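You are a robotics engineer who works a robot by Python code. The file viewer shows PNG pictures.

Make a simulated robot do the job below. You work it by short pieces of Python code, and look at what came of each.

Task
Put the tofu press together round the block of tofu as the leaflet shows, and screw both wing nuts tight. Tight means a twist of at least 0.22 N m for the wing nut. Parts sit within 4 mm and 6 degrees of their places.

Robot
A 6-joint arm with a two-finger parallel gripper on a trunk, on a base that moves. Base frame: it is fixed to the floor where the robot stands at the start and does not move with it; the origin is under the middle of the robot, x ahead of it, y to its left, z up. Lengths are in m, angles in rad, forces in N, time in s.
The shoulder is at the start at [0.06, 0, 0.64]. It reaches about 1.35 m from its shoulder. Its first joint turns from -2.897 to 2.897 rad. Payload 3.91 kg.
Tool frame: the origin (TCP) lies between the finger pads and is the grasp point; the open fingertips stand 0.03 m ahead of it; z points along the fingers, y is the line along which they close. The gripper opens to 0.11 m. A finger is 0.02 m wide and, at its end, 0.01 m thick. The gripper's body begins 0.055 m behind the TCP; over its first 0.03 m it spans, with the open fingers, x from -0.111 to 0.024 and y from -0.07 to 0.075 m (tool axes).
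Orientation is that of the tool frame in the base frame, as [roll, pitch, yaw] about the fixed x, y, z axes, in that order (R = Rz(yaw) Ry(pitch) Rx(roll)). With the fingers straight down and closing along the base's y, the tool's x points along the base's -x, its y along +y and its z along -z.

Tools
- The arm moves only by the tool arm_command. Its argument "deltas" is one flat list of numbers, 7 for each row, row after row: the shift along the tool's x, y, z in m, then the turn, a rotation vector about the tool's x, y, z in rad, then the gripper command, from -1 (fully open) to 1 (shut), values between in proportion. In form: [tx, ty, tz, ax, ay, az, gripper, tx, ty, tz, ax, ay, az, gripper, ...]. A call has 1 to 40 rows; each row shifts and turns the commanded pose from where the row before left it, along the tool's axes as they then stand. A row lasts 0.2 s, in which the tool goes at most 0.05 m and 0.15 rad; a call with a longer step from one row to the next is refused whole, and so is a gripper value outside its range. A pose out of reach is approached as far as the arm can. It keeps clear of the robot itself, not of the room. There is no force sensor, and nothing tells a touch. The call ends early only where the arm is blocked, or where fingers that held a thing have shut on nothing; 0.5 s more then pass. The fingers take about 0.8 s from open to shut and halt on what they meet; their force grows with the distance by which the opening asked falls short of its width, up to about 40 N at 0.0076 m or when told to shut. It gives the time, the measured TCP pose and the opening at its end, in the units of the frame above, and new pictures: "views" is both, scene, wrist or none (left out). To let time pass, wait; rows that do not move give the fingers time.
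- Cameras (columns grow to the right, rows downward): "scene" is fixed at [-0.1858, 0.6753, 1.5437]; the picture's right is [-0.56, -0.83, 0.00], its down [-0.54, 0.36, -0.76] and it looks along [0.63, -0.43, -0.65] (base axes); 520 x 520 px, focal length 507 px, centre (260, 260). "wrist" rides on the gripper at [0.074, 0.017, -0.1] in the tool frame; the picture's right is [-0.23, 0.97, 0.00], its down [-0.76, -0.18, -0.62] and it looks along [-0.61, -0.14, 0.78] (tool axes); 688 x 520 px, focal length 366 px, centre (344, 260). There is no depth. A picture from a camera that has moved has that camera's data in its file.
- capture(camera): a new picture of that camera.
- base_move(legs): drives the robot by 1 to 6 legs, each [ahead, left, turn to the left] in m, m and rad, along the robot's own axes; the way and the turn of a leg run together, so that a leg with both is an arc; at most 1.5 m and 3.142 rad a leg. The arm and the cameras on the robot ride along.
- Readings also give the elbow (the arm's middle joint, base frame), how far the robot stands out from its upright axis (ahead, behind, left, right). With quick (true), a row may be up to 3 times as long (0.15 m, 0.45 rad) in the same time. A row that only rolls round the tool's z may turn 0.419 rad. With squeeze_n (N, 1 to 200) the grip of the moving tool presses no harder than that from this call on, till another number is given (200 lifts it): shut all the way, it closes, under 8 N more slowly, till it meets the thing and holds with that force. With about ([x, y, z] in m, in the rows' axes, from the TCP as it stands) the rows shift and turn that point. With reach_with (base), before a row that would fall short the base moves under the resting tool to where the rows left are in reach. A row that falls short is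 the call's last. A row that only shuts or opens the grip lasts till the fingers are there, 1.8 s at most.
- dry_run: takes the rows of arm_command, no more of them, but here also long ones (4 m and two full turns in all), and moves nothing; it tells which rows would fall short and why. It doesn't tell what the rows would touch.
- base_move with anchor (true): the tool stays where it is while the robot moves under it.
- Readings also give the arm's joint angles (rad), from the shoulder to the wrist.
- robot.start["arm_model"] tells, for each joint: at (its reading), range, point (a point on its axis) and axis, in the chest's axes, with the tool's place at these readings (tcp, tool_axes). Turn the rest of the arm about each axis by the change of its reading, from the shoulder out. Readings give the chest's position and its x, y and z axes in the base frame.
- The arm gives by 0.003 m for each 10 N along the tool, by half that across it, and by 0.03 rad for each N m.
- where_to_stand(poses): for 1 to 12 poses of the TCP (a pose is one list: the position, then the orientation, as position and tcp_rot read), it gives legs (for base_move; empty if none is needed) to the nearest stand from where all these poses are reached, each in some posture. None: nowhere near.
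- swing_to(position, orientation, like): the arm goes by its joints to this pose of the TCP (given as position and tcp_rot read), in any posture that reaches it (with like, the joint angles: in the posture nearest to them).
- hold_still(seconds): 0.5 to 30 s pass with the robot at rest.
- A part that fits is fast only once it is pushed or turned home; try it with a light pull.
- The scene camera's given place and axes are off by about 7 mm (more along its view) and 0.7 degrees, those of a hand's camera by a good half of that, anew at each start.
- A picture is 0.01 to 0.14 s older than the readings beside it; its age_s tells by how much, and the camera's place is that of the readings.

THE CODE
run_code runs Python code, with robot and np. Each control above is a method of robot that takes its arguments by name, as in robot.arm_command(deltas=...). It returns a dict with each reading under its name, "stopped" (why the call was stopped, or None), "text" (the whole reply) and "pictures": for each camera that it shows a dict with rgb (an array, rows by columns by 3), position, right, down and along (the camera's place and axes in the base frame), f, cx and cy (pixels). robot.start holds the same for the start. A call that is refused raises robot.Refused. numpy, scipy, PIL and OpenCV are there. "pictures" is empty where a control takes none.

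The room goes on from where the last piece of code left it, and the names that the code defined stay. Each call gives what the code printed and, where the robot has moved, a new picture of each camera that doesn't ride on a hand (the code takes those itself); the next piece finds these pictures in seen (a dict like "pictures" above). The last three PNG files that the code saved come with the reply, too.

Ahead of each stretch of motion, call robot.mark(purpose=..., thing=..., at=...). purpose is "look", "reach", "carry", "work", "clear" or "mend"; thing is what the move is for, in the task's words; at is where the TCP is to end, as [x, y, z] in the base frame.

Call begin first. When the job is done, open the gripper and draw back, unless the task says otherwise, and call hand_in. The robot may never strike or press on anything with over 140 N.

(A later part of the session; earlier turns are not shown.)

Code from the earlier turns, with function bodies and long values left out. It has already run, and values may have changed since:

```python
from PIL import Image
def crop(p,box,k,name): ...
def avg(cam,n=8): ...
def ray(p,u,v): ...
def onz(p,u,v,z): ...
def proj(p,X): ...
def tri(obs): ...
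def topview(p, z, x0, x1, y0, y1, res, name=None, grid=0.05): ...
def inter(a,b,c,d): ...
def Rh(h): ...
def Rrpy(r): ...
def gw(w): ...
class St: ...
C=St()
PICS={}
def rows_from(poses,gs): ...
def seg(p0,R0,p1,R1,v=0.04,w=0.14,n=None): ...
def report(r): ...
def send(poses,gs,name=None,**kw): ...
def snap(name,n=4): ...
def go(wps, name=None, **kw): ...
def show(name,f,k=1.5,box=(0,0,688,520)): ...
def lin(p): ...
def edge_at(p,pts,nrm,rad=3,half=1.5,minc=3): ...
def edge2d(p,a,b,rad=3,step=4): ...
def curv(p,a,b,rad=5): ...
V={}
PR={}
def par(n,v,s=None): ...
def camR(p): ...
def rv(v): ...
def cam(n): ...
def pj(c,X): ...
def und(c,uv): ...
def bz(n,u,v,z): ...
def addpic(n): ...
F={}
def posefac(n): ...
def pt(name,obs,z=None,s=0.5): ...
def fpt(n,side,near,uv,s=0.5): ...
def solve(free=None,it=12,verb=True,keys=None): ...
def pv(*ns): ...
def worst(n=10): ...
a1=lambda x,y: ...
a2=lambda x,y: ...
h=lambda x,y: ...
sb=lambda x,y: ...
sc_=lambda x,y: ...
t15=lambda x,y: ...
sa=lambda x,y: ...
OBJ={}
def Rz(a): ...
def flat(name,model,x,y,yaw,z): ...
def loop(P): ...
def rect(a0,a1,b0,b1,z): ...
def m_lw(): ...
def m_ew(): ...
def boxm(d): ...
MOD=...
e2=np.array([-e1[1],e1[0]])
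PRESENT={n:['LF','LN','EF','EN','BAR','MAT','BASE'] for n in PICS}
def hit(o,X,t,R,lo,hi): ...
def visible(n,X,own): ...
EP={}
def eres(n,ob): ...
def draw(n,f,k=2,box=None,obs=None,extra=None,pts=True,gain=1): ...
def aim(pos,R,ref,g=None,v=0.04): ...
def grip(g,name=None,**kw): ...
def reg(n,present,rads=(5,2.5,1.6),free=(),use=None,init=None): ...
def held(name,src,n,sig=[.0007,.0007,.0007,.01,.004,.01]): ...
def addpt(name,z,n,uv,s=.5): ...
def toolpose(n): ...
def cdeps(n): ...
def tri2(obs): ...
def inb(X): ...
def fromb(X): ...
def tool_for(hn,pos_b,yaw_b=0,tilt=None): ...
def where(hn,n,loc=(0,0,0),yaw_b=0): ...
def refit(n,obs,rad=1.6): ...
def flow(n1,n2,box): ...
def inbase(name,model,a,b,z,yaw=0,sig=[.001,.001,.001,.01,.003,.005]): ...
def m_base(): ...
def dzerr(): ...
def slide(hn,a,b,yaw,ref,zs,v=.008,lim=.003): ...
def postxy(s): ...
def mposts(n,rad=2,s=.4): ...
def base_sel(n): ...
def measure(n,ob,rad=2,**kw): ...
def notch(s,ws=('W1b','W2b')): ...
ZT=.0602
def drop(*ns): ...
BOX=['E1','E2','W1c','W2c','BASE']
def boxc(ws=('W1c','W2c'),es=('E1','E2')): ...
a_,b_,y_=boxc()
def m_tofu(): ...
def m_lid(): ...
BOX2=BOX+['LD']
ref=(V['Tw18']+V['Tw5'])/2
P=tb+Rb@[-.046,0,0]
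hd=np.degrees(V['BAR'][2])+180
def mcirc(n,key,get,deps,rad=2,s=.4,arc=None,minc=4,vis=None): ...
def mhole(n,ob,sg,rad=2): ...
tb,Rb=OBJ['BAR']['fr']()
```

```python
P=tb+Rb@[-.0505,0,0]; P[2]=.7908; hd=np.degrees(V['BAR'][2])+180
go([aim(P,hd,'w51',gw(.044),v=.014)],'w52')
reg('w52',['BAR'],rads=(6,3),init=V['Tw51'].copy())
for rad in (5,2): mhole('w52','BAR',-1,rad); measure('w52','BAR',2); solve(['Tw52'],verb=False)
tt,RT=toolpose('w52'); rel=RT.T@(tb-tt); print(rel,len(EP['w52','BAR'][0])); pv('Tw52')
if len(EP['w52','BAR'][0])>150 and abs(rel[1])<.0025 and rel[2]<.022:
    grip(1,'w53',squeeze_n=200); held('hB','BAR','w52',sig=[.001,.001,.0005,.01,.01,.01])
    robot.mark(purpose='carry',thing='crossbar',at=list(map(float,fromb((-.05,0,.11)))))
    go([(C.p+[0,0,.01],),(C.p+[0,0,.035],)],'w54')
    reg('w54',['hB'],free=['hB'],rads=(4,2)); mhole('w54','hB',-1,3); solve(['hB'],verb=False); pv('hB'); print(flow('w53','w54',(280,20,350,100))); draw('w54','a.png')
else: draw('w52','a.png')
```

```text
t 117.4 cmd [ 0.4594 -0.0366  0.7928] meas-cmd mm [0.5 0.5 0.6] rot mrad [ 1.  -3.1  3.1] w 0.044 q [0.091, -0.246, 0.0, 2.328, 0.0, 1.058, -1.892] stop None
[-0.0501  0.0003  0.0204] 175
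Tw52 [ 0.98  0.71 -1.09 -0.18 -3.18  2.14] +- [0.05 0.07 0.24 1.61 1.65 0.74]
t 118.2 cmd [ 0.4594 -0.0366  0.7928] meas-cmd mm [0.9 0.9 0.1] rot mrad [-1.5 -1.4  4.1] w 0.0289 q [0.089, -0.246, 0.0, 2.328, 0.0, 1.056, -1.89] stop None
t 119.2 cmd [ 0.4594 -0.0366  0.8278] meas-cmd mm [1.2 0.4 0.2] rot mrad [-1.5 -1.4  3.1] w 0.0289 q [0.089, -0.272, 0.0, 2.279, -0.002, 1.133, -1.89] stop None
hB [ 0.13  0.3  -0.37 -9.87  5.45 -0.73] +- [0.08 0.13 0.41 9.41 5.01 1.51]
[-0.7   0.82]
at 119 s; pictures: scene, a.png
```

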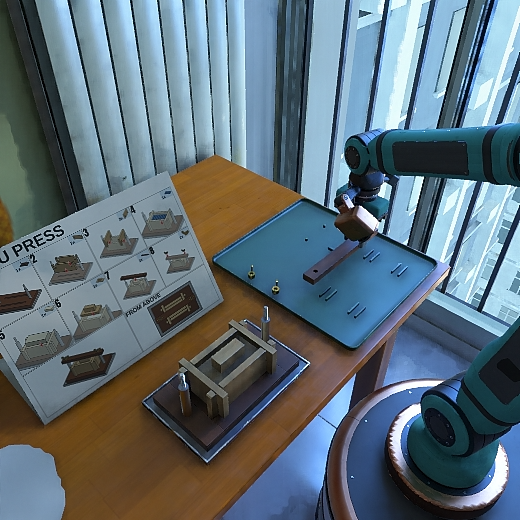

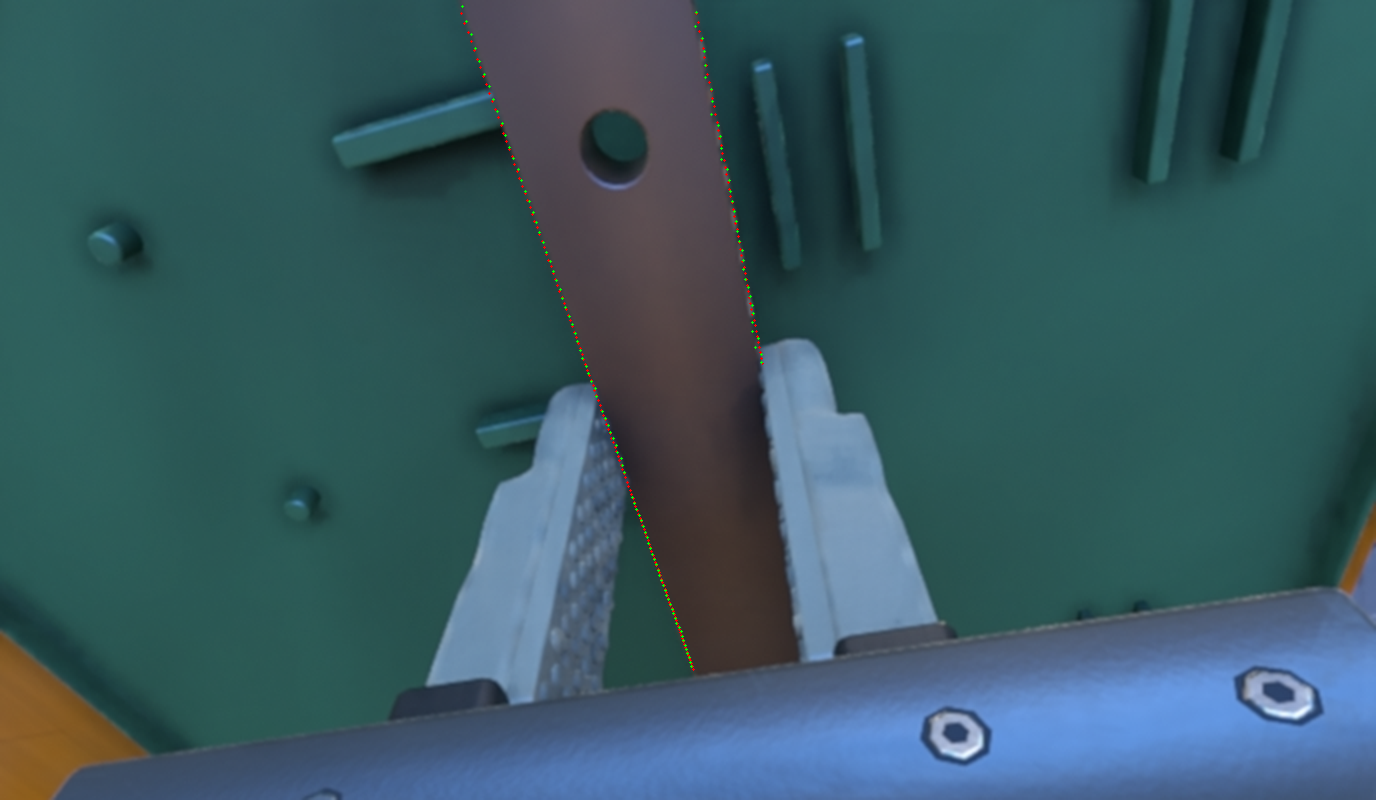

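```python
ref=(V['Tw36']+V['Tw37']+V['Tw50'])/3; HB=.0157; ZP=.1063; pa,pb=V['dP'][3:5]
go([(C.p+[-.004,.02,.05],),(C.p+[-.025,.08,.10],),aim(*tool_for('hB',(-.19,-.02,.155)),ref),aim(*tool_for('hB',(-.02,pb,.148)),ref),aim(*tool_for('hB',(pa,pb,.137)),ref),aim(*tool_for('hB',(pa,pb,ZP+HB+.0045)),ref)],'w55')
PICS['s55']=avg('scene',8)
reg('w55',['hB']+BOX2,rads=(5,3,2)); mhole('w55','hB',-1,2); solve(['hB','Tw55']); pv('Tw55','hB'); print(flow('w54','w55',(280,20,350,100)))
def holes(n):
    for sg in (-1,1): where('hB',n,(sg*.0998,0,-HB))
holes('w55'); PRESENT['s55']=PRESENT['w55']; draw('w55','a.png'); draw('s55','b.png',10,(150,330,240,430),obs=['hB'],gain=1.5)
```

```text
t 122.9 cmd [0.3242 0.351  0.9224] meas-cmd mm [ 2.4  0.8 -1.6] rot mrad [-4.3  1.5 -1. ] w 0.0289 q [-0.927, -0.25, 0.0, 2.084, -0.007, 1.295, -0.887] stop None
cost 402.0 n 722
Tw55 [ 2.43  1.29 -0.38 -4.13  1.65  0.89] +- [0.11 0.07 0.1  0.74 1.   0.47]
hB [  0.19   0.17  -0.1  -25.09   9.43   0.48] +- [0.06 0.11 0.38 8.98 4.53 1.31]
[-0.22 -0.01]
hB in base mm [-101.     -2.28  110.97] rot mrad [15.   8.1  1.5]
hB in base mm [ 98.59  -1.97 109.35] rot mrad [15.   8.1  1.5]
at 123 s; pictures: scene, a.png, b.png
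```

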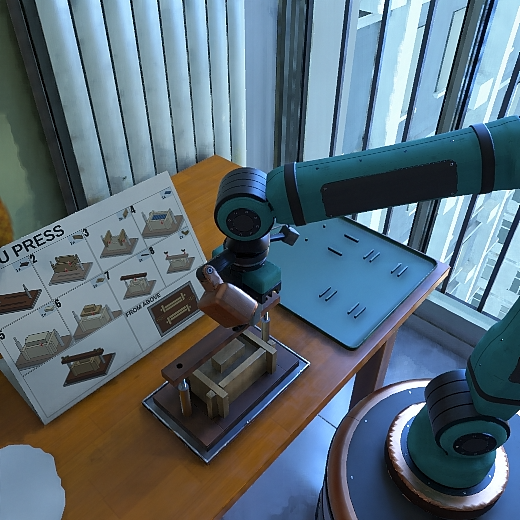

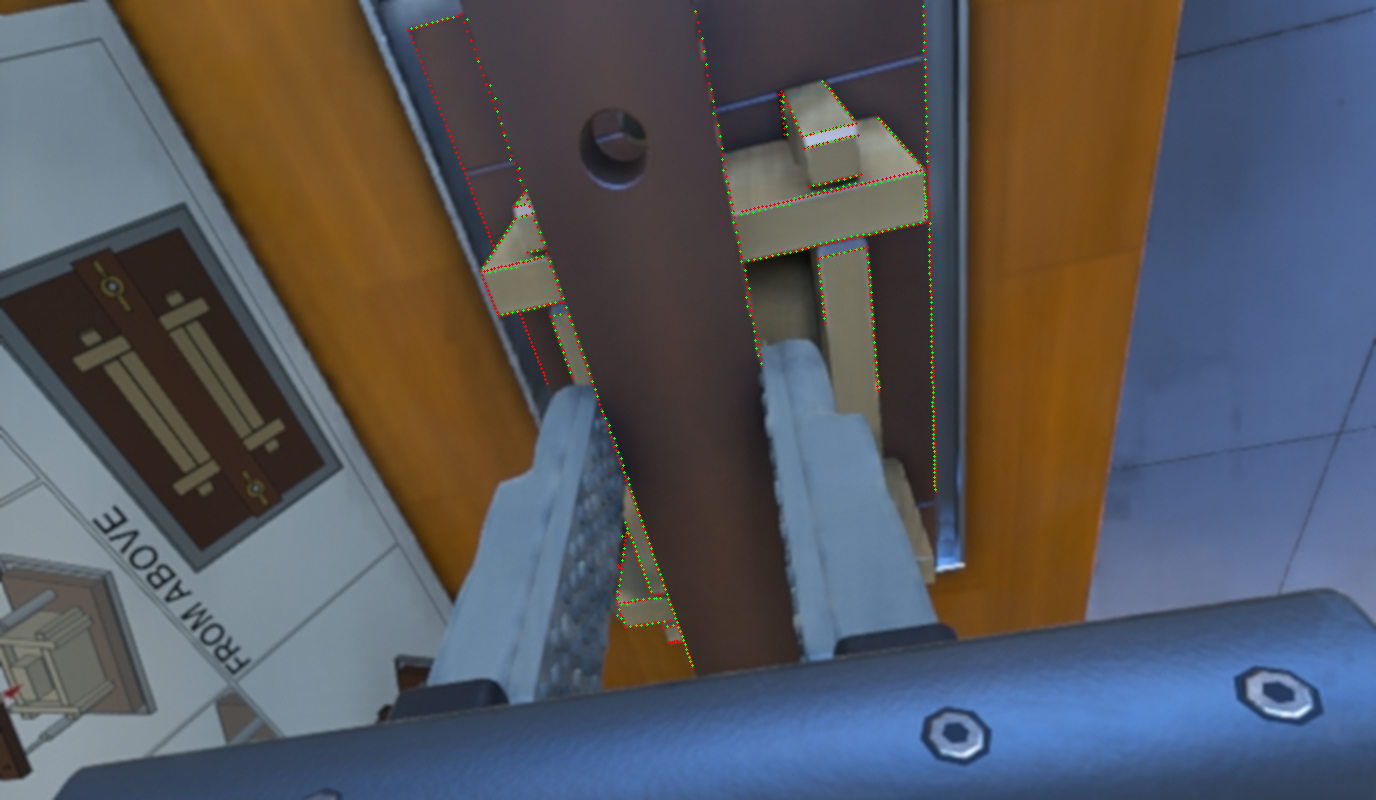

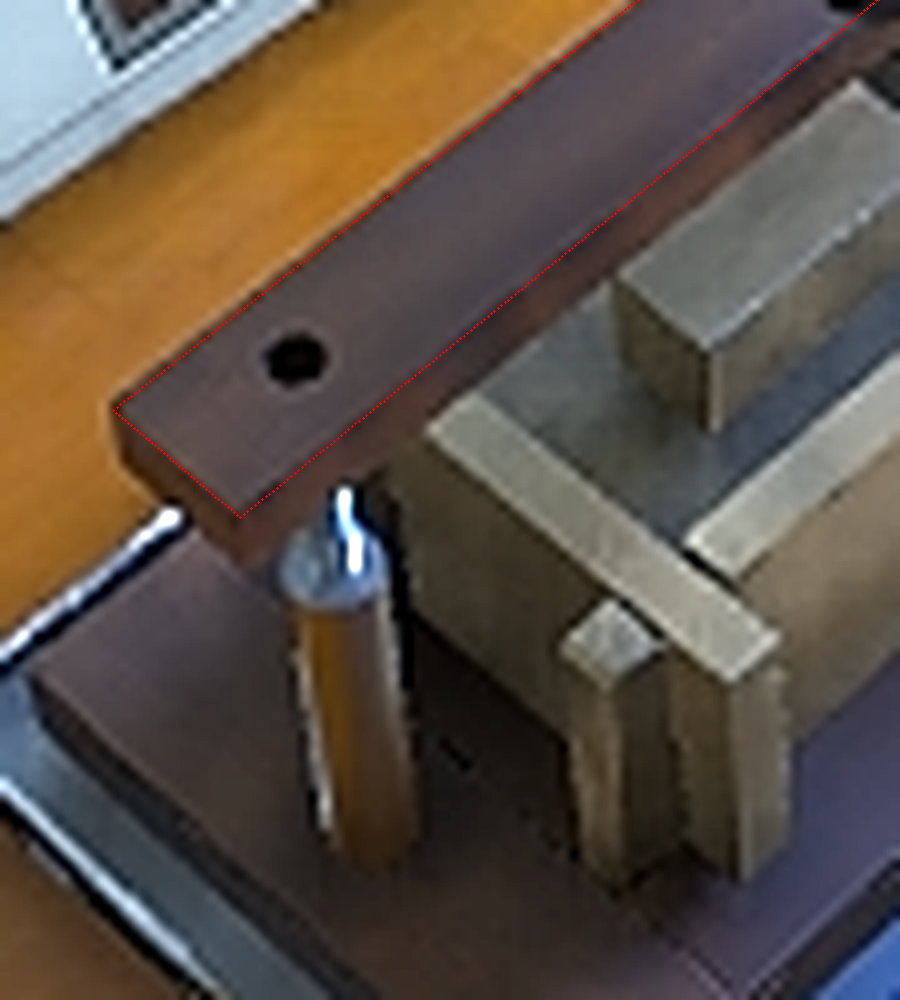

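```python
PR['hB'][1][3]=.002
def ring(t,R,r,N=60): th=np.linspace(0,2*np.pi,N); return t+r*np.c_[np.cos(th),np.sin(th),0*th]@R.T
PICS['s55']['mask']=[(198,200,300,338)]; measure('s55','hB',1.3); mhole('s55','hB',1,1.3)
solve(); pv('hB','Tw55','dP'); holes('w55')
def zoomhole(n,f):
    t,R=OBJ['hB']['fr'](n); ex=np.r_[ring(t+R@[-.0998,0,-HB],R,.0045),ring(postxy(-1)+[0,0,ZP],np.eye(3),.004,30),ring(t+R@[-.0998,0,0],R,.0047)]
    draw(n,f,14,(280,42,340,102),obs=[],extra=ex,gain=2)
zoomhole('w55','a.png')
```

```text
cost 4244.0 n 21108
hB [ 0.06  0.24 -0.18 -1.16  0.26 -1.11] +- [0.15 0.11 0.32 1.98 3.23 1.19]
Tw55 [ 2.44  1.29 -0.34 -4.11  1.93  0.68] +- [0.24 0.23 0.24 0.89 1.08 0.68]
dP [99.77  7.83  3.99 -0.32 -0.25] +- [0.09 0.02 0.02 0.07 0.05]
hB in base mm [-100.67   -2.8   110.23] rot mrad [-8.7 -1.2  3. ]
hB in base mm [ 98.93  -2.2  110.46] rot mrad [-8.7 -1.2  3. ]
at 123 s; pictures: a.png
```

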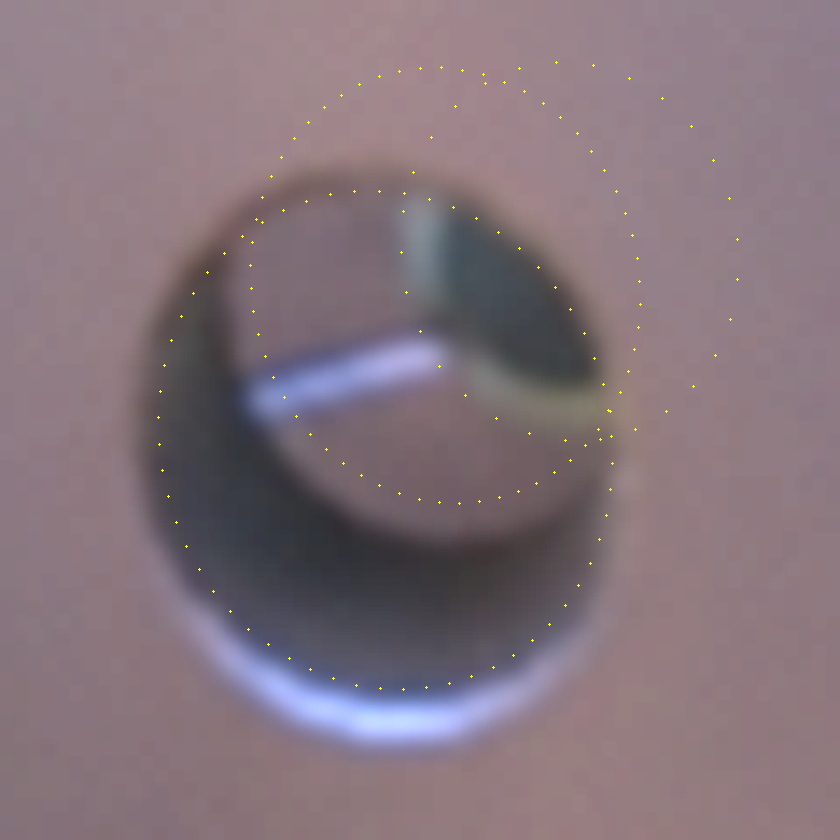

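```python
pa,pb=V['dP'][3]-.0002,V['dP'][4]
ok=slide('hB',pa,pb,0,'w55',[(ZP+HB+.002,ZP+HB+.0012,ZP+HB-.005)],v=.003)
snap('w56'); PICS['s56']=avg('scene',6)
reg('w56',['hB']+BOX2,rads=(5,3,2),init=V['Tw55'].copy()); pv('Tw56'); eres('w56','hB'); holes('w56'); PRESENT['s56']=PRESENT['w56']; zoomhole('w56','a.png'); draw('s56','b.png',7,(150,300,290,430),obs=['hB'],gain=1.5)
```

```text
t 124.4 cmd [0.3221 0.3509 0.9135] meas-cmd mm [ 2.4  0.1 -2.1] rot mrad [4.3 0.9 1.9] w 0.0289 q [-0.927, -0.25, 0.0, 2.101, 0.002, 1.279, -0.888] stop None
Tw56 [ 1.89  0.79 -0.55  2.7   0.39  2.94] +- [0.1  0.05 0.07 0.58 0.96 0.46]
w56 hB {0: (87, -0.35, 0.42), 2: (34, -0.25, 0.74)}
hB in base mm [-100.45    0.18  100.78] rot mrad [-3.1 -6.2  2.3]
hB in base mm [ 99.15   0.63 102.02] rot mrad [-3.1 -6.2  2.3]
at 124 s; pictures: scene, a.png, b.png
```

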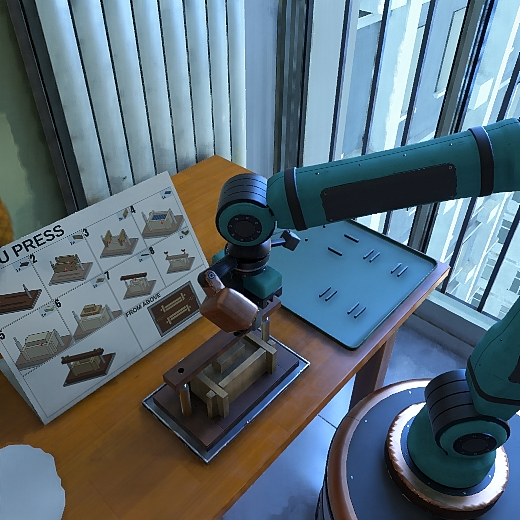

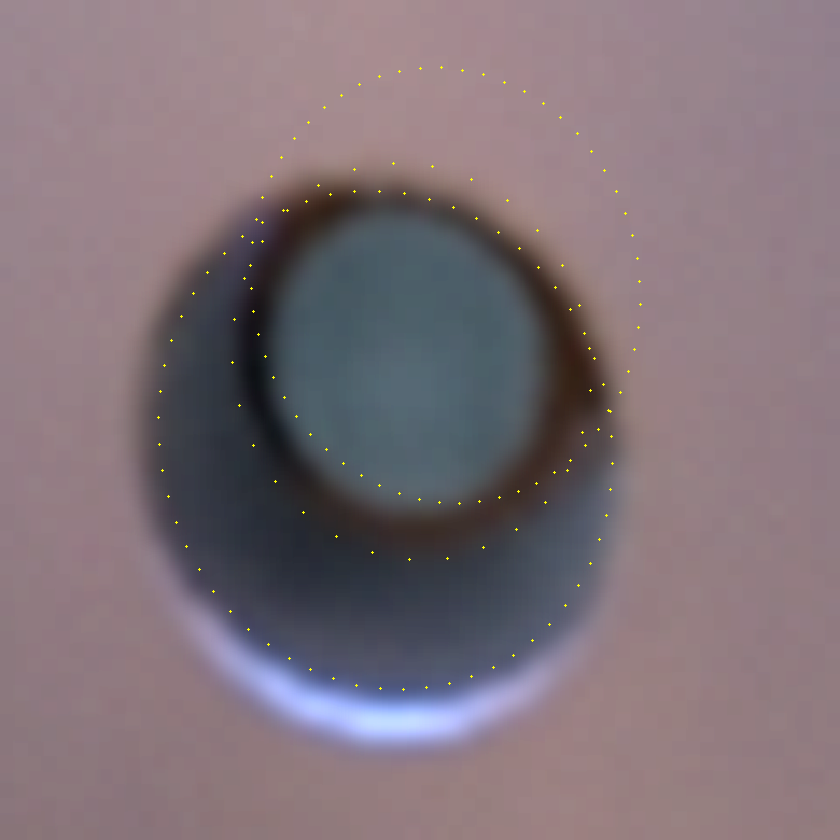

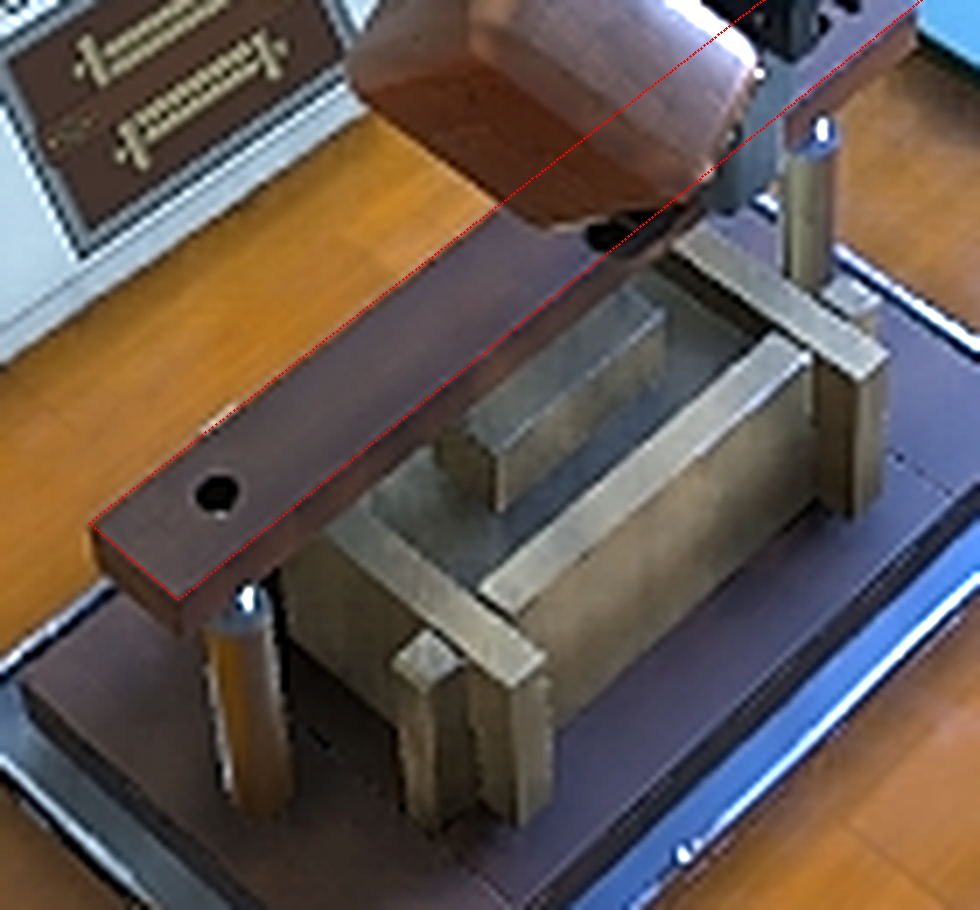

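```python
ref=(V['Tw55']+V['Tw56'])/2
ok=slide('hB',pa,pb,0,ref,[(.094,.0878)],v=.007)
snap('w57'); PICS['s57']=avg('scene',6)
reg('w57',['hB']+BOX2,rads=(5,3,2),init=V['Tw56'].copy()); pv('Tw57'); eres('w57','hB'); holes('w57'); PRESENT['s57']=PRESENT['w57']; draw('w57','a.png'); draw('s57','b.png',7,(150,300,290,430),obs=['hB'],gain=1.5)
ims=[Image.fromarray(PICS[k]['rgb']).crop((x,y,x+int(wd),y+int(wd*.6))).resize((650,390),Image.LANCZOS).point(lambda v:min(255,v*1.6)) for k,x,y,wd in [('w35',490,120,170),('w33',480,105,170),('w13',65,300,100),('w5',60,300,100),('w30',570,80,110),('w28',100,300,100)]]
M=Image.new('RGB',(1300,1170))
for i,im in enumerate(ims): M.paste(im,(650*(i%2),390*(i//2)))
M.save('c.png')
```

```text
t 125.7 cmd [0.3224 0.3511 0.8844] meas-cmd mm [1.7 2.  1.9] rot mrad [ 1.1 -2.5 -4.9] w 0.0289 q [-0.929, -0.237, 0.0, 2.14, 0.0, 1.232, -0.878] stop None
RESISTS at (0.094, 0.0878)
Tw57 [ 1.99  1.12  2.87  3.11  0.27 -3.73] +- [0.07 0.04 0.06 0.65 0.9  0.44]
w57 hB {0: (83, -0.21, 0.54), 2: (34, -0.09, 0.87)}
hB in base mm [-100.07    0.1    75.24] rot mrad [-1.8 -3.5 -5.5]
hB in base mm [99.53 -1.   75.94] rot mrad [-1.8 -3.5 -5.5]
at 126 s; pictures: scene, a.png, b.png, c.png
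```

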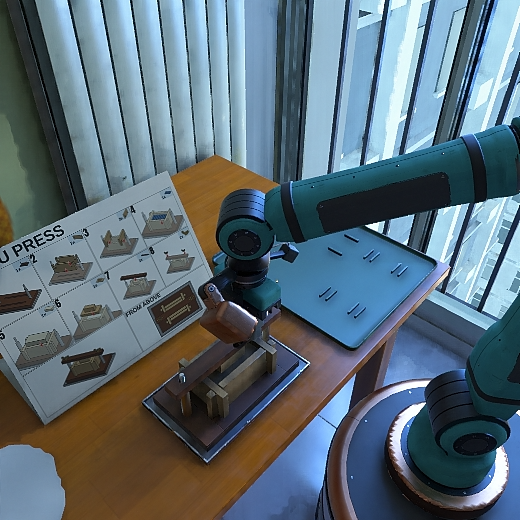

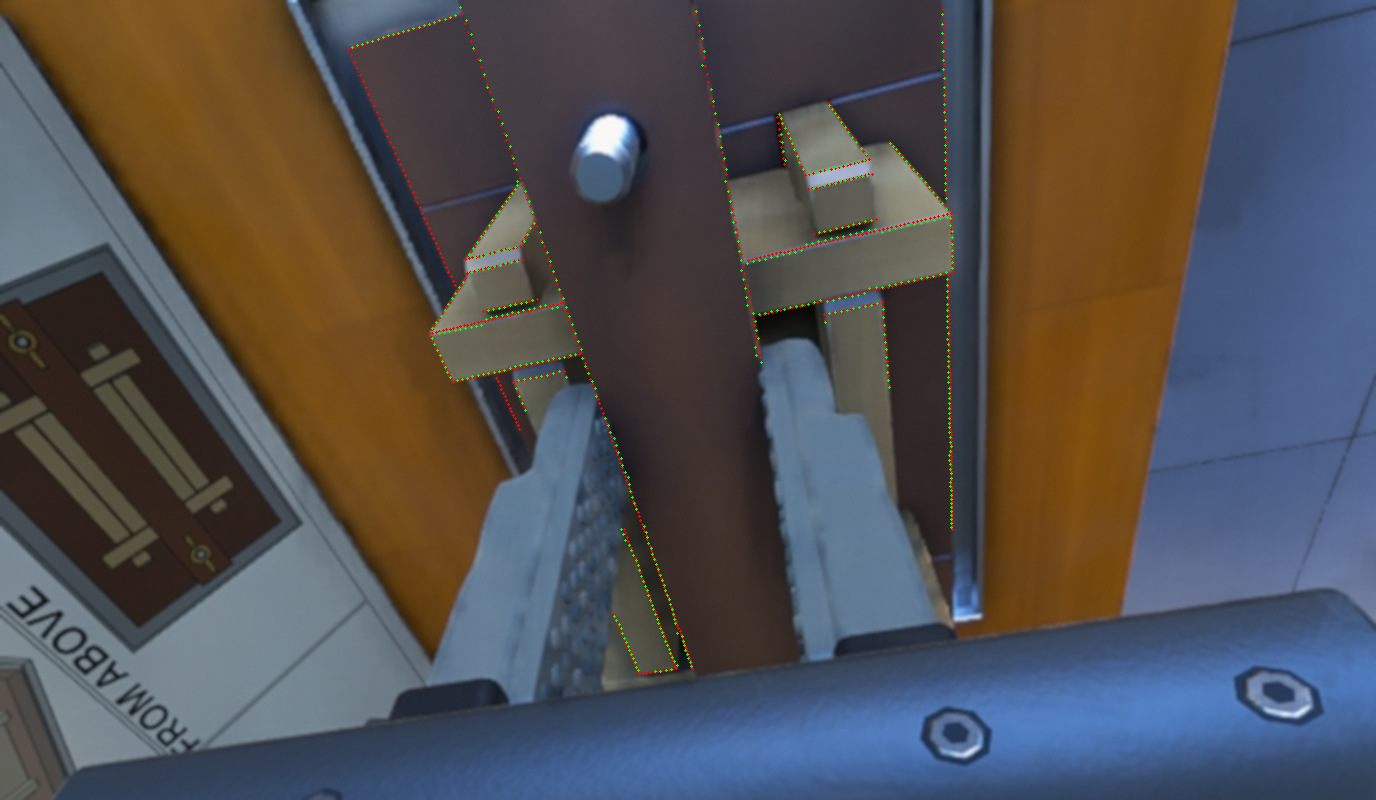

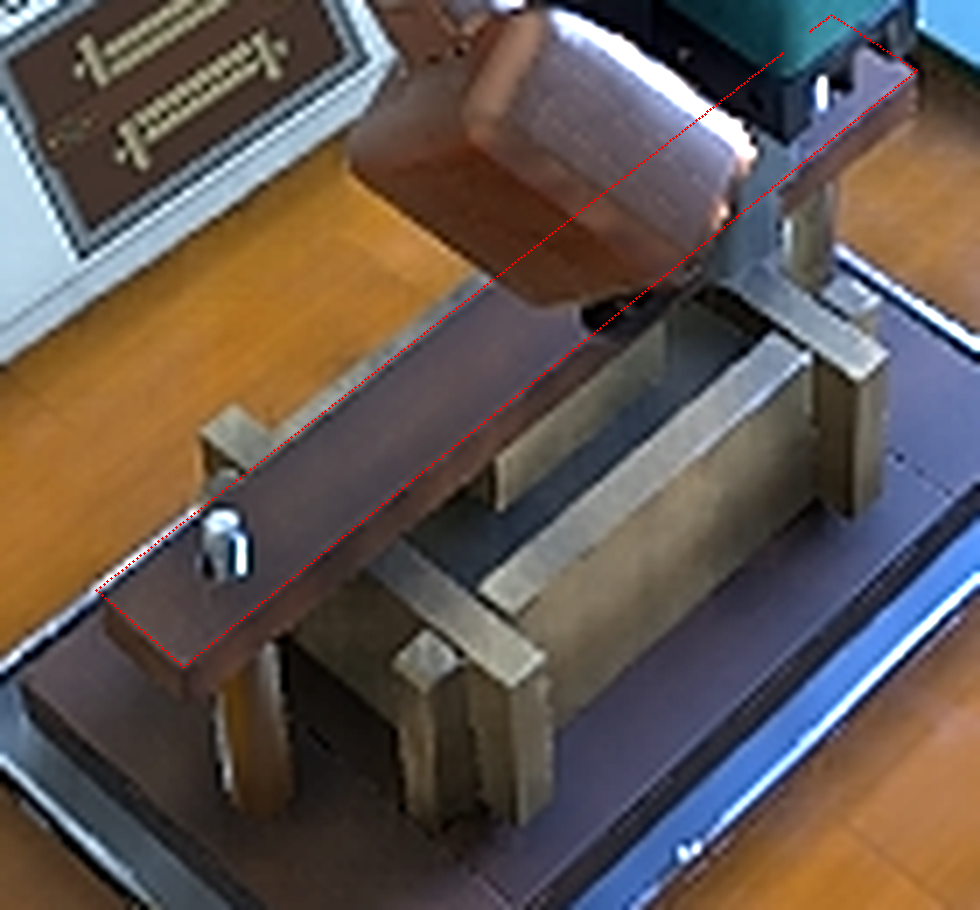

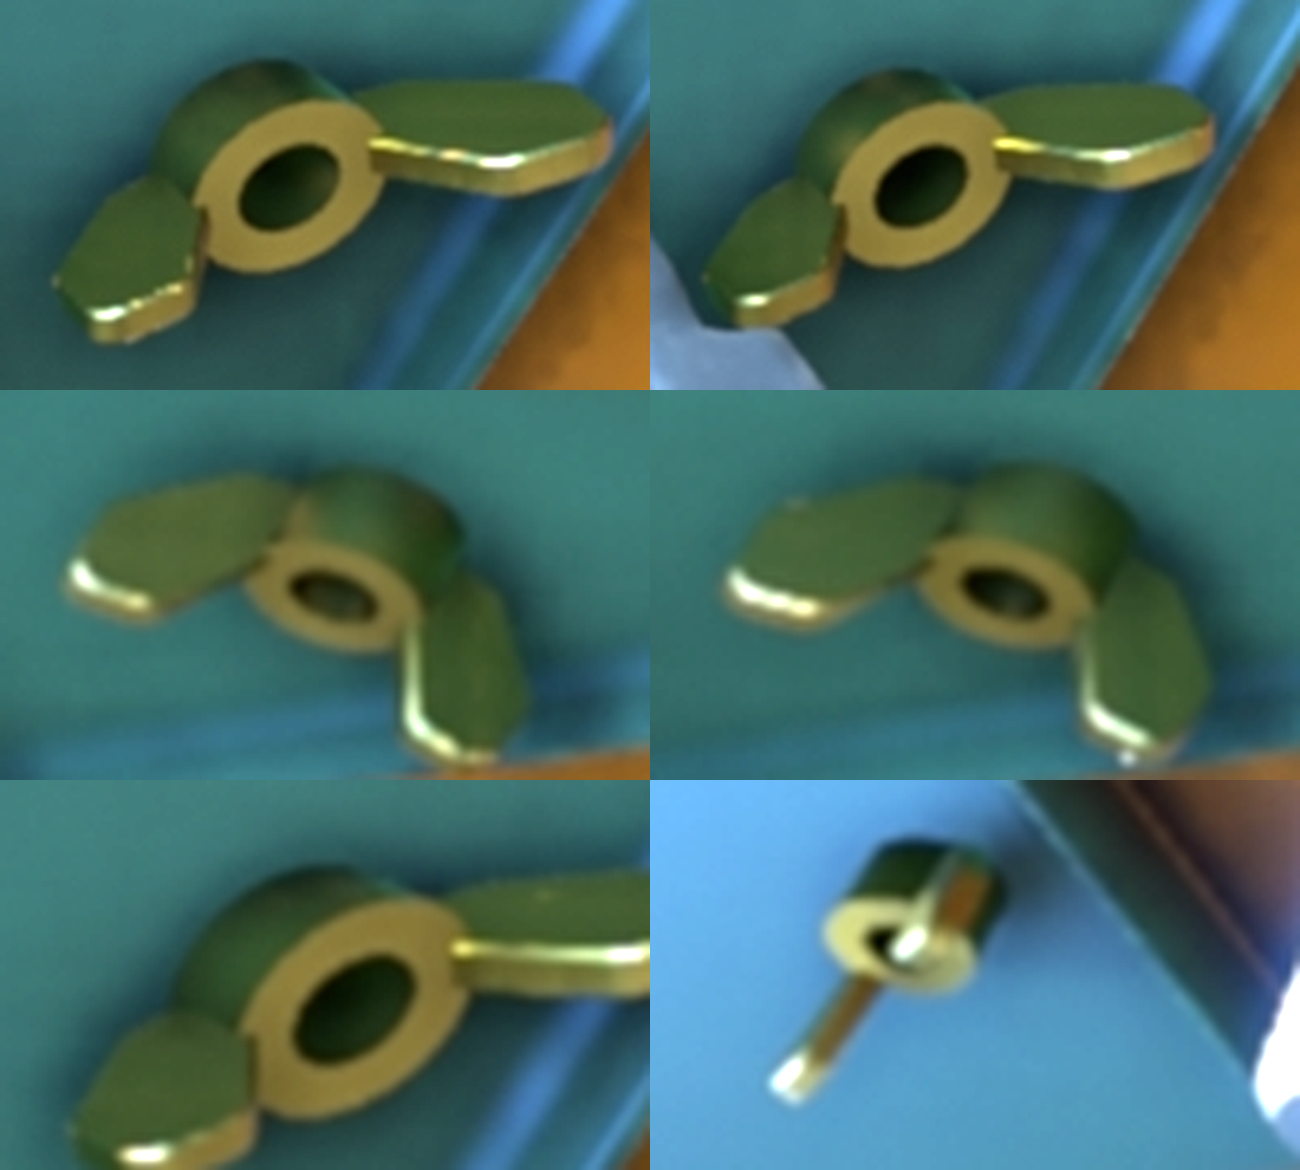

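```python
drop('w56','w57','w52','w54')
par('dN',[.0085,.0043],.001)
def mnut(n,k,rad=2):
    for j in (0,1): mcirc(n,(k,j),lambda j=j:(np.r_[V[k],V['znut']],np.eye(3),V['dN'][j]),[k,'znut','dN'],rad)
for n in ['w5','w6','w13','w30','w4','w27','w29','w39']: PRESENT[n]=[o for o in PRESENT[n]]
for rad in (2.5,1.5):
    for n,k in [('w30','n1'),('w30','n2'),('w13','n1'),('w13','n2'),('w6','n1'),('w6','n2'),('w5','n2'),('w4','n2'),('w3','n1'),('w39','n2'),('w27','n1'),('w29','n1')]: mnut(n,k,rad)
    solve(['n1','n2','znut','dN'],verb=False)
pv('n1','n2','znut','dN')
c13=lambda x,y:(65+x/6.5,300+(y-390)/6.5); c5=lambda x,y:(60+(x-650)/6.5,300+(y-390)/6.5); c28=lambda x,y:(100+(x-650)/6.5,300+(y-780)/6.5); c35=lambda x,y:(490+x*170/650,120+y*170/650)
A=tri2(dict(w35=c35(108,330),w13=c13(80,595),w28=c28(790,1088))); B=tri2(dict(w35=c35(603,145),w13=c13(470,762)))
print(A,B); d=A[0]-B[0]; print(np.degrees(np.arctan2(d[1],d[0])),np.linalg.norm(d))
zt=(A[0][2]+B[0][2])/2
A2=bz('w5',*c5(738,603),zt);B2=bz('w5',*c5(1145,757),zt); d=A2-B2; print(A2,B2,np.degrees(np.arctan2(d[1],d[0])),np.linalg.norm(d))
A2=bz('w13',*c13(80,595),zt);B2=bz('w13',*c13(470,762),zt); d=A2-B2; print(A2,B2,np.degrees(np.arctan2(d[1],d[0])),np.linalg.norm(d))
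draw('w28','a.png',8,(180,245,280,370),obs=[],extra=[postxy(-1)+[0,0,z] for z in np.arange(.076,.107,.002)])
```

```text
n1 [462.75 188.31] +- [0.04 0.04]
n2 [534.07 205.5 ] +- [0.05 0.06]
znut [765.55] +- [0.04]
dN [8.12 3.87] +- [0.02 0.02]
(array([0.4763, 0.1755, 0.7758]), [array([ 2.2, -0.9]), array([-0.9, -0.8]), array([0.2, 0.3])]) (array([0.4496, 0.2016, 0.775 ]), [array([-1.3, -0.2]), array([0.2, 0.5])])
-44.346585438954826 0.03732926552297452
[0.5498 0.1956 0.7754] [0.5206 0.2178 0.7754] -37.15774496844037 0.03667184622618662
[0.4766 0.1767 0.7754] [0.4492 0.2005 0.7754] -40.93300307446259 0.03627650828599908
at 126 s; pictures: a.png
```

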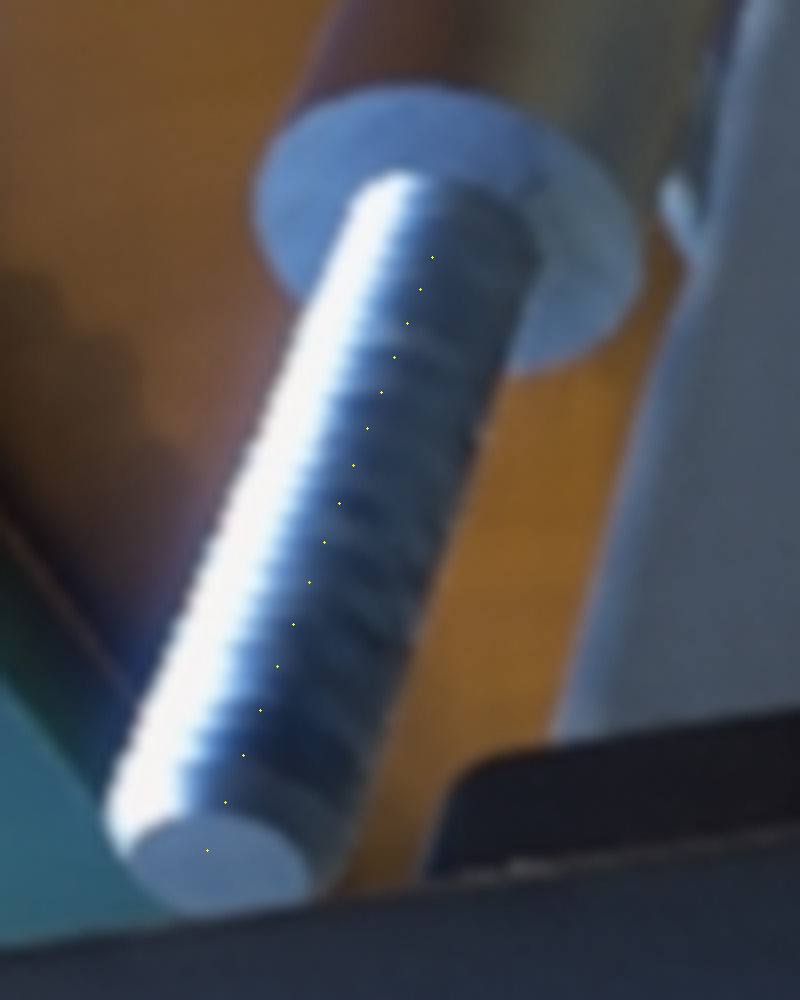

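```python
robot.mark(purpose='clear',thing='crossbar',at=[0.35,0.315,0.95])
send([(C.p+[0,0,.002],C.R)],[1]); grip(gw(.048))
go([(C.p+[0,0,.025],None,None,.03),((0.345,0.32,0.948),289,gw(.04))],'w58')
inbase('BR','bar',pa,pb,.091,sig=[.0005,.0007,.001,.003,.003,.005]); BOX3=BOX2+['BR']
reg('w58',BOX3,free=['BR'],rads=(5,3,2)); pv('Tw58','BR'); draw('w58','a.png')
ref=V['off'].copy(); P=np.r_[V['n1'],.7870]; hd=318
robot.mark(purpose='reach',thing='first wing nut',at=list(map(float,P)))
go([((0.425,0.23,0.90),311,gw(.03)),aim(P+[-.003,.004,.06],hd,ref),aim(P+[0,0,.028],hd,ref,v=.02)],'w59')
reg('w59',[],rads=()); 
def nutring(k): return np.r_[ring(np.r_[V[k],V['znut']],np.eye(3),V['dN'][0]),ring(np.r_[V[k],V['znut']],np.eye(3),V['dN'][1],30)]
draw('w59','b.png',4,(200,100,480,340),extra=np.r_[nutring('n1'),nutring('n2')])
```

```text
t 126.2 cmd [0.3224 0.3511 0.8864] meas-cmd mm [ 1.5  2.  -0.1] rot mrad [ 2.8 -1.1 -4.9] w 0.0289 q [-0.929, -0.237, 0.0, 2.14, 0.0, 1.232, -0.878] stop None
t 126.7 cmd [0.3224 0.3511 0.8864] meas-cmd mm [ 2.2  0.8 -0.6] rot mrad [-3.1 -6.6 -5.9] w 0.0481 q [-0.932, -0.237, 0.0, 2.142, -0.009, 1.23, -0.873] stop None
t 127.9 cmd [0.345 0.32  0.948] meas-cmd mm [ 1.5  0.9 -2.1] rot mrad [-3.4  0.5 -3.8] w 0.0399 q [-0.845, -0.272, 0.0, 2.058, -0.003, 1.356, -1.052] stop None
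Tw58 [ 1.06  1.26 -2.18 -2.77  1.23 -3.09] +- [0.11 0.08 0.1  0.65 0.82 0.45]
BR [ 1.15 -0.4  90.18 -0.14 -0.3  -6.91] +- [0.13 0.09 0.54 2.99 2.87 1.06]
t 130.0 cmd [0.4621 0.1871 0.8152] meas-cmd mm [ 2.6  1.9 -1.9] rot mrad [-2.7  0.1  2.2] w 0.0299 q [-0.438, -0.183, 0.0, 2.234, -0.002, 1.089, -1.969] stop None
at 130 s; pictures: scene, a.png, b.png
```

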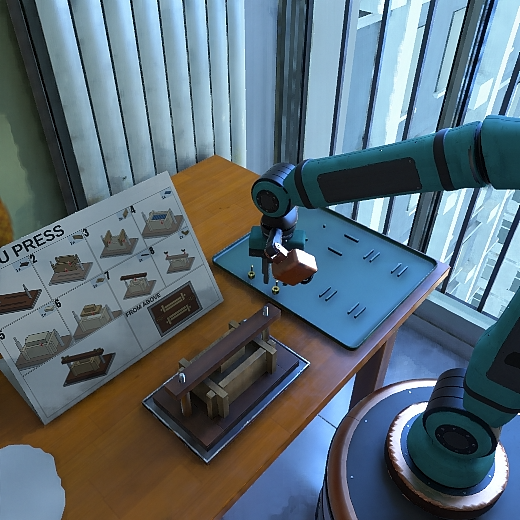

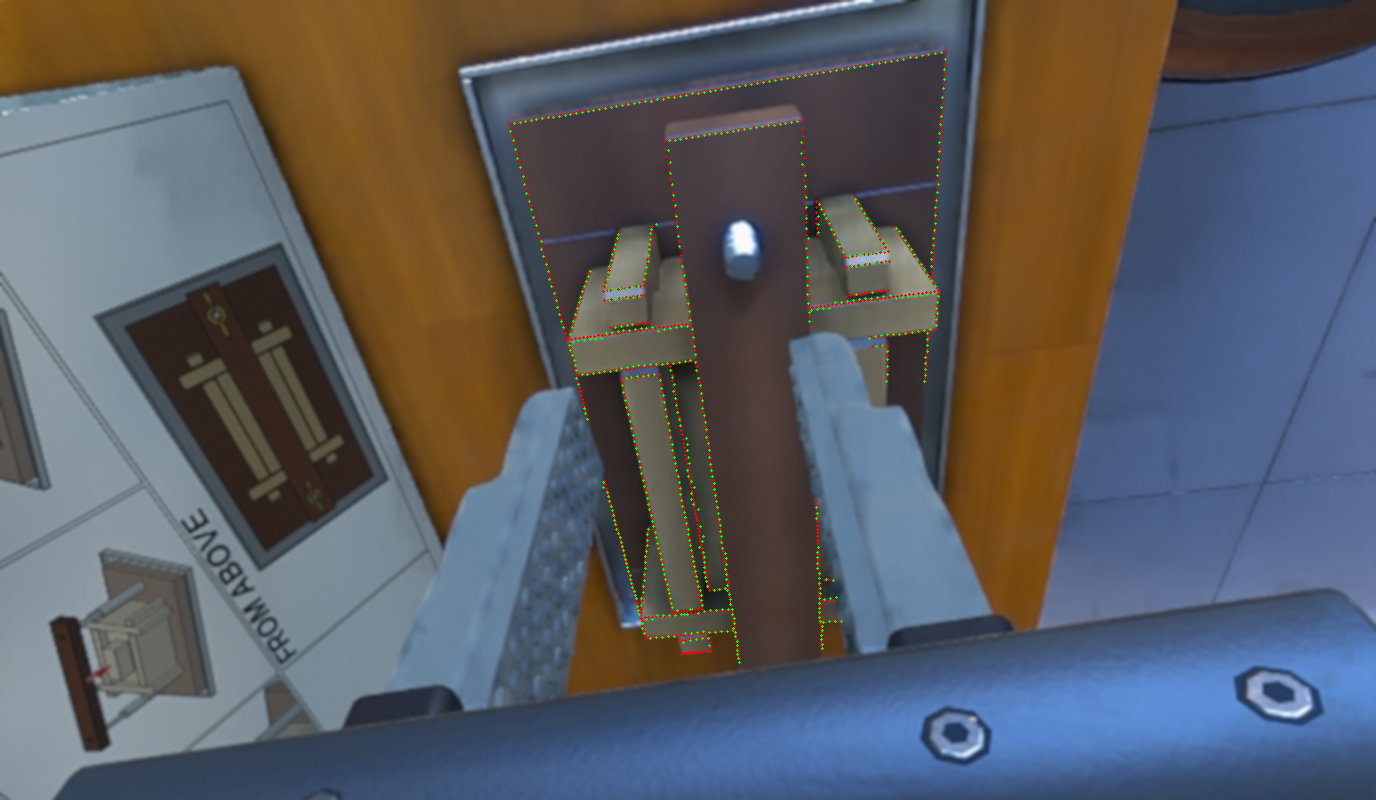

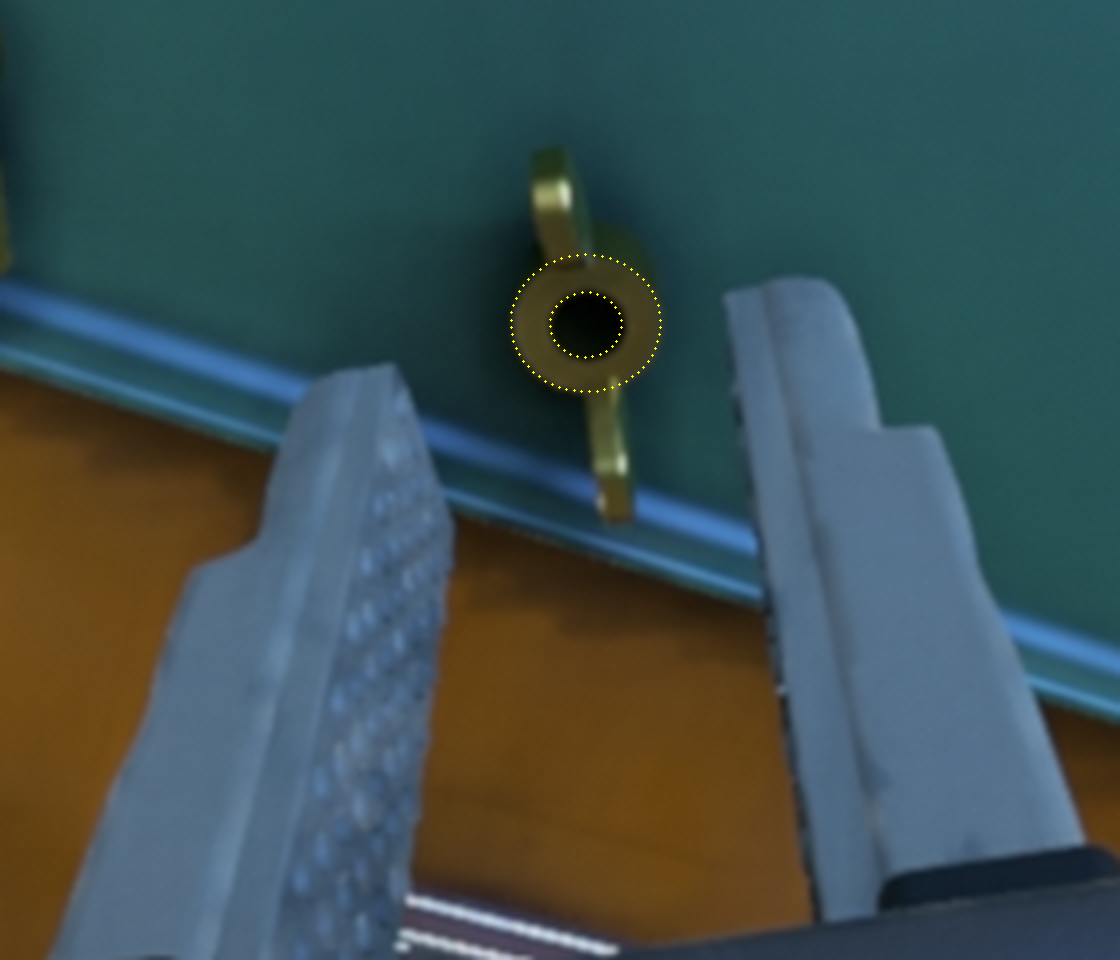

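```python
mnut('w59','n1',2.5); solve(['Tw59'],verb=False); pv('Tw59')
R_=Rh(hd); cn=P+R_@[-.01,-.0125-.011,0]
for uv,z in [((420,415),.756),((420,462),.768)]: print('rim gap',(bz('w59',200+uv[0]/4,100+uv[1]/4,z)-cn)[:2]@e2)
go([aim(P,hd,'w59',gw(.025),v=.01)],'w60')
reg('w60',[],rads=(),init=V['Tw59'].copy())
for rad in (4,2): mnut('w60','n1',rad); solve(['Tw60'],verb=False)
tt,RT=toolpose('w60'); print(RT.T@(np.r_[V['n1'],V['znut']]-tt)); pv('Tw60')
draw('w60','a.png',6,(240,140,420,310),extra=nutring('n1'),gain=1.5)
```

```text
Tw59 [ 1.18  1.59 -0.87 -1.94 -0.86  1.25] +- [0.15 0.2  0.44 1.65 1.65 1.66]
rim gap 0.0012144593256965621
rim gap 3.702352925632127e-05
t 131.2 cmd [0.4616 0.1867 0.7879] meas-cmd mm [ 2.6  0.7 -1.9] rot mrad [-4.6  1.5  3.3] w 0.0251 q [-0.436, -0.162, 0.0, 2.271, -0.002, 1.033, -1.97] stop None
[-0.0004 -0.0002  0.0209]
Tw60 [ 1.36  1.21 -1.42 -3.28  0.28  1.69] +- [0.14 0.2  0.37 1.65 1.66 1.66]
at 131 s; pictures: scene, a.png
```

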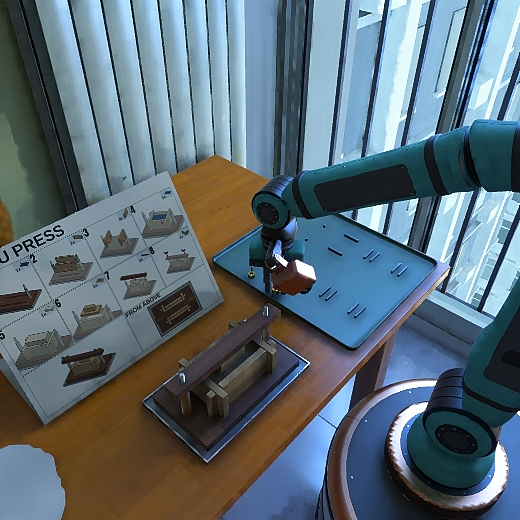

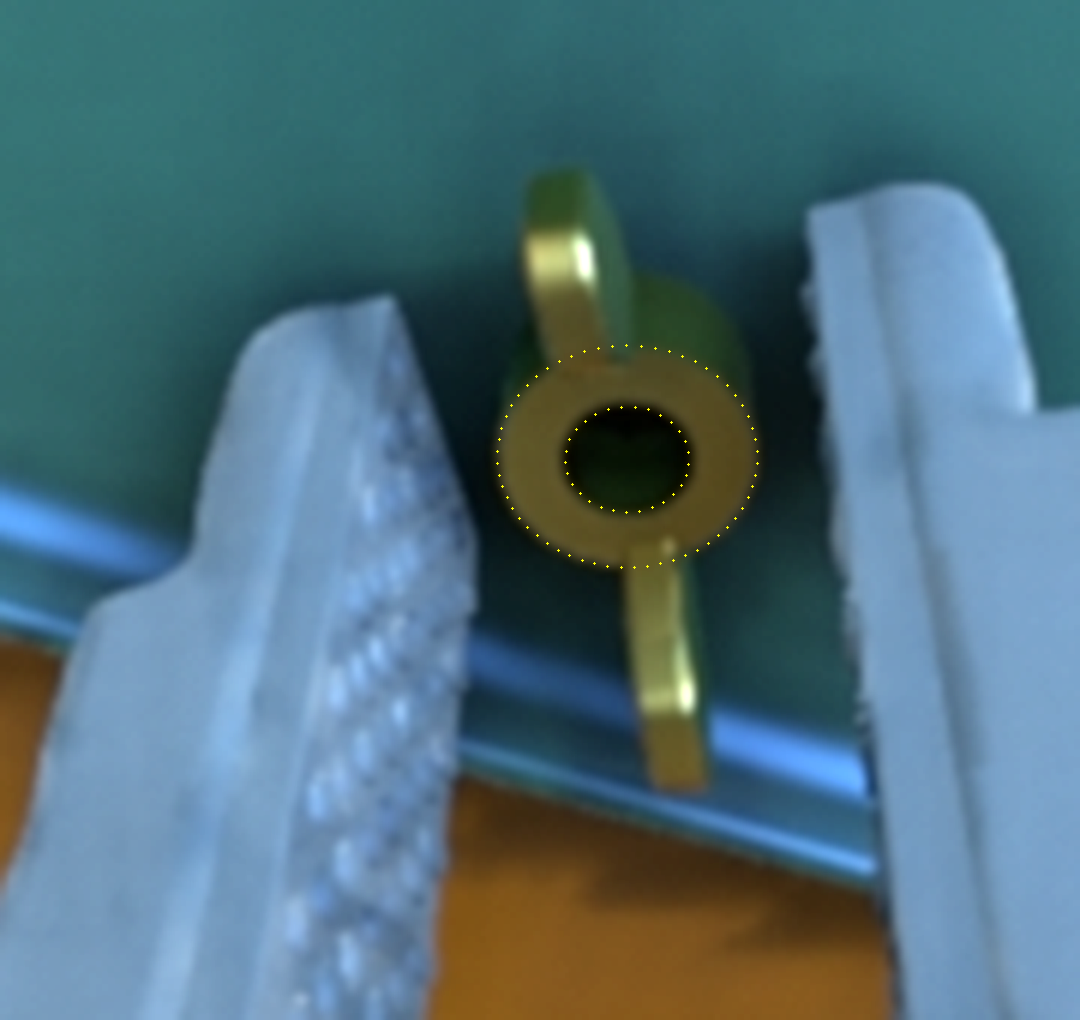

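```python
grip(1,'w61')
def m_nut(): return np.zeros((0,2,3)),[((-.0075,-.0075,-.01),(.0075,.0075,0)),((.008,-.002,-.005),(.02,.002,.003)),((.012,-.002,0),(.02,.002,.01)),((-.02,-.002,-.005),(-.008,.002,.003)),((-.02,-.002,0),(-.012,.002,.01))]
MOD['nut']=(m_nut,[])
OBJ['N1']=dict(m='nut',fr=lambda n=None:(np.r_[V['n1'],V['znut']],Rz(np.radians(318))),dp=['n1','znut'])
held('hN','N1','w60',sig=[.0007,.001,.0002,.002,.002,.002])
def mheldnut(n,hn,rad=2):
    for j in (0,1): mcirc(n,(hn,j),lambda j=j:(*OBJ[hn]['fr'](n),V['dN'][j]),[hn,'dN'],rad,vis=hn)
reg('w61',['hN'],rads=())
for rad in (3,1.6): mheldnut('w61','hN',rad); solve(['hN'],verb=False)
print(OBJ['hN']['rel']())
def nutpose(hn,sg,zbot,hd):
    R=Rh(hd); a=OBJ[hn]['rel']()[0]+[0,0,.01]; return postxy(sg)+[0,0,zbot]-R@a,R
ref=(V['Tw21']+V['off'])/2; ref[3:]*=.5
robot.mark(purpose='carry',thing='first wing nut',at=list(map(float,nutpose('hN',1,ZP,53)[0])))
go([(C.p+[0,0,.02],None,None,.02),(C.p+[-.006,.008,.06],),((0.405,0.29,0.93),350),aim(nutpose('hN',1,ZP+.04,53)[0]+[.012,-.02,0],47,ref),aim(*nutpose('hN',1,ZP+.024,53),ref)],'w62')
reg('w62',['hN']+BOX3,use=BOX3,rads=(5,3,2)); pv('Tw62'); where('hN','w62',(0,0,-.01))
def studring(sg,r=.003): return ring(postxy(sg)+[0,0,ZP],np.eye(3),r,24)
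def hring(hn,n):
    t,R=OBJ[hn]['fr'](n); return np.r_[ring(t,R,V['dN'][0]),ring(t,R,V['dN'][1],30)]
draw('w62','a.png'); draw('w62','b.png',8,(290,130,400,280),obs=[],extra=np.r_[studring(1),hring('hN','w62')],gain=1.3)
```

```text
t 131.8 cmd [0.4616 0.1867 0.7879] meas-cmd mm [ 2.7  0.2 -2. ] rot mrad [-4.6  1.5  3.3] w 0.0149 q [-0.436, -0.162, 0.0, 2.271, -0.002, 1.035, -1.972] stop None
(array([-0.0003,  0.0002,  0.0208]), array([[ 1.    ,  0.0004,  0.0004],
       [ 0.0004, -1.    ,  0.0015],
       [ 0.0004, -0.0015, -1.    ]]))
t 135.5 cmd [0.2871 0.4965 0.9376] meas-cmd mm [1.1 1.6 0.6] rot mrad [ 0.2 -1.8 -4. ] w 0.0149 q [-1.143, -0.073, 0.0, 1.892, -0.003, 1.318, -2.92] stop None
Tw62 [-0.11  0.6   1.74 -3.58 -1.   -5.26] +- [0.09 0.07 0.14 0.71 0.66 0.32]
hN in base mm [ 98.64   0.92 132.55] rot mrad [  -0.3    1.2 -893.6]
at 136 s; pictures: scene, a.png, b.png
```

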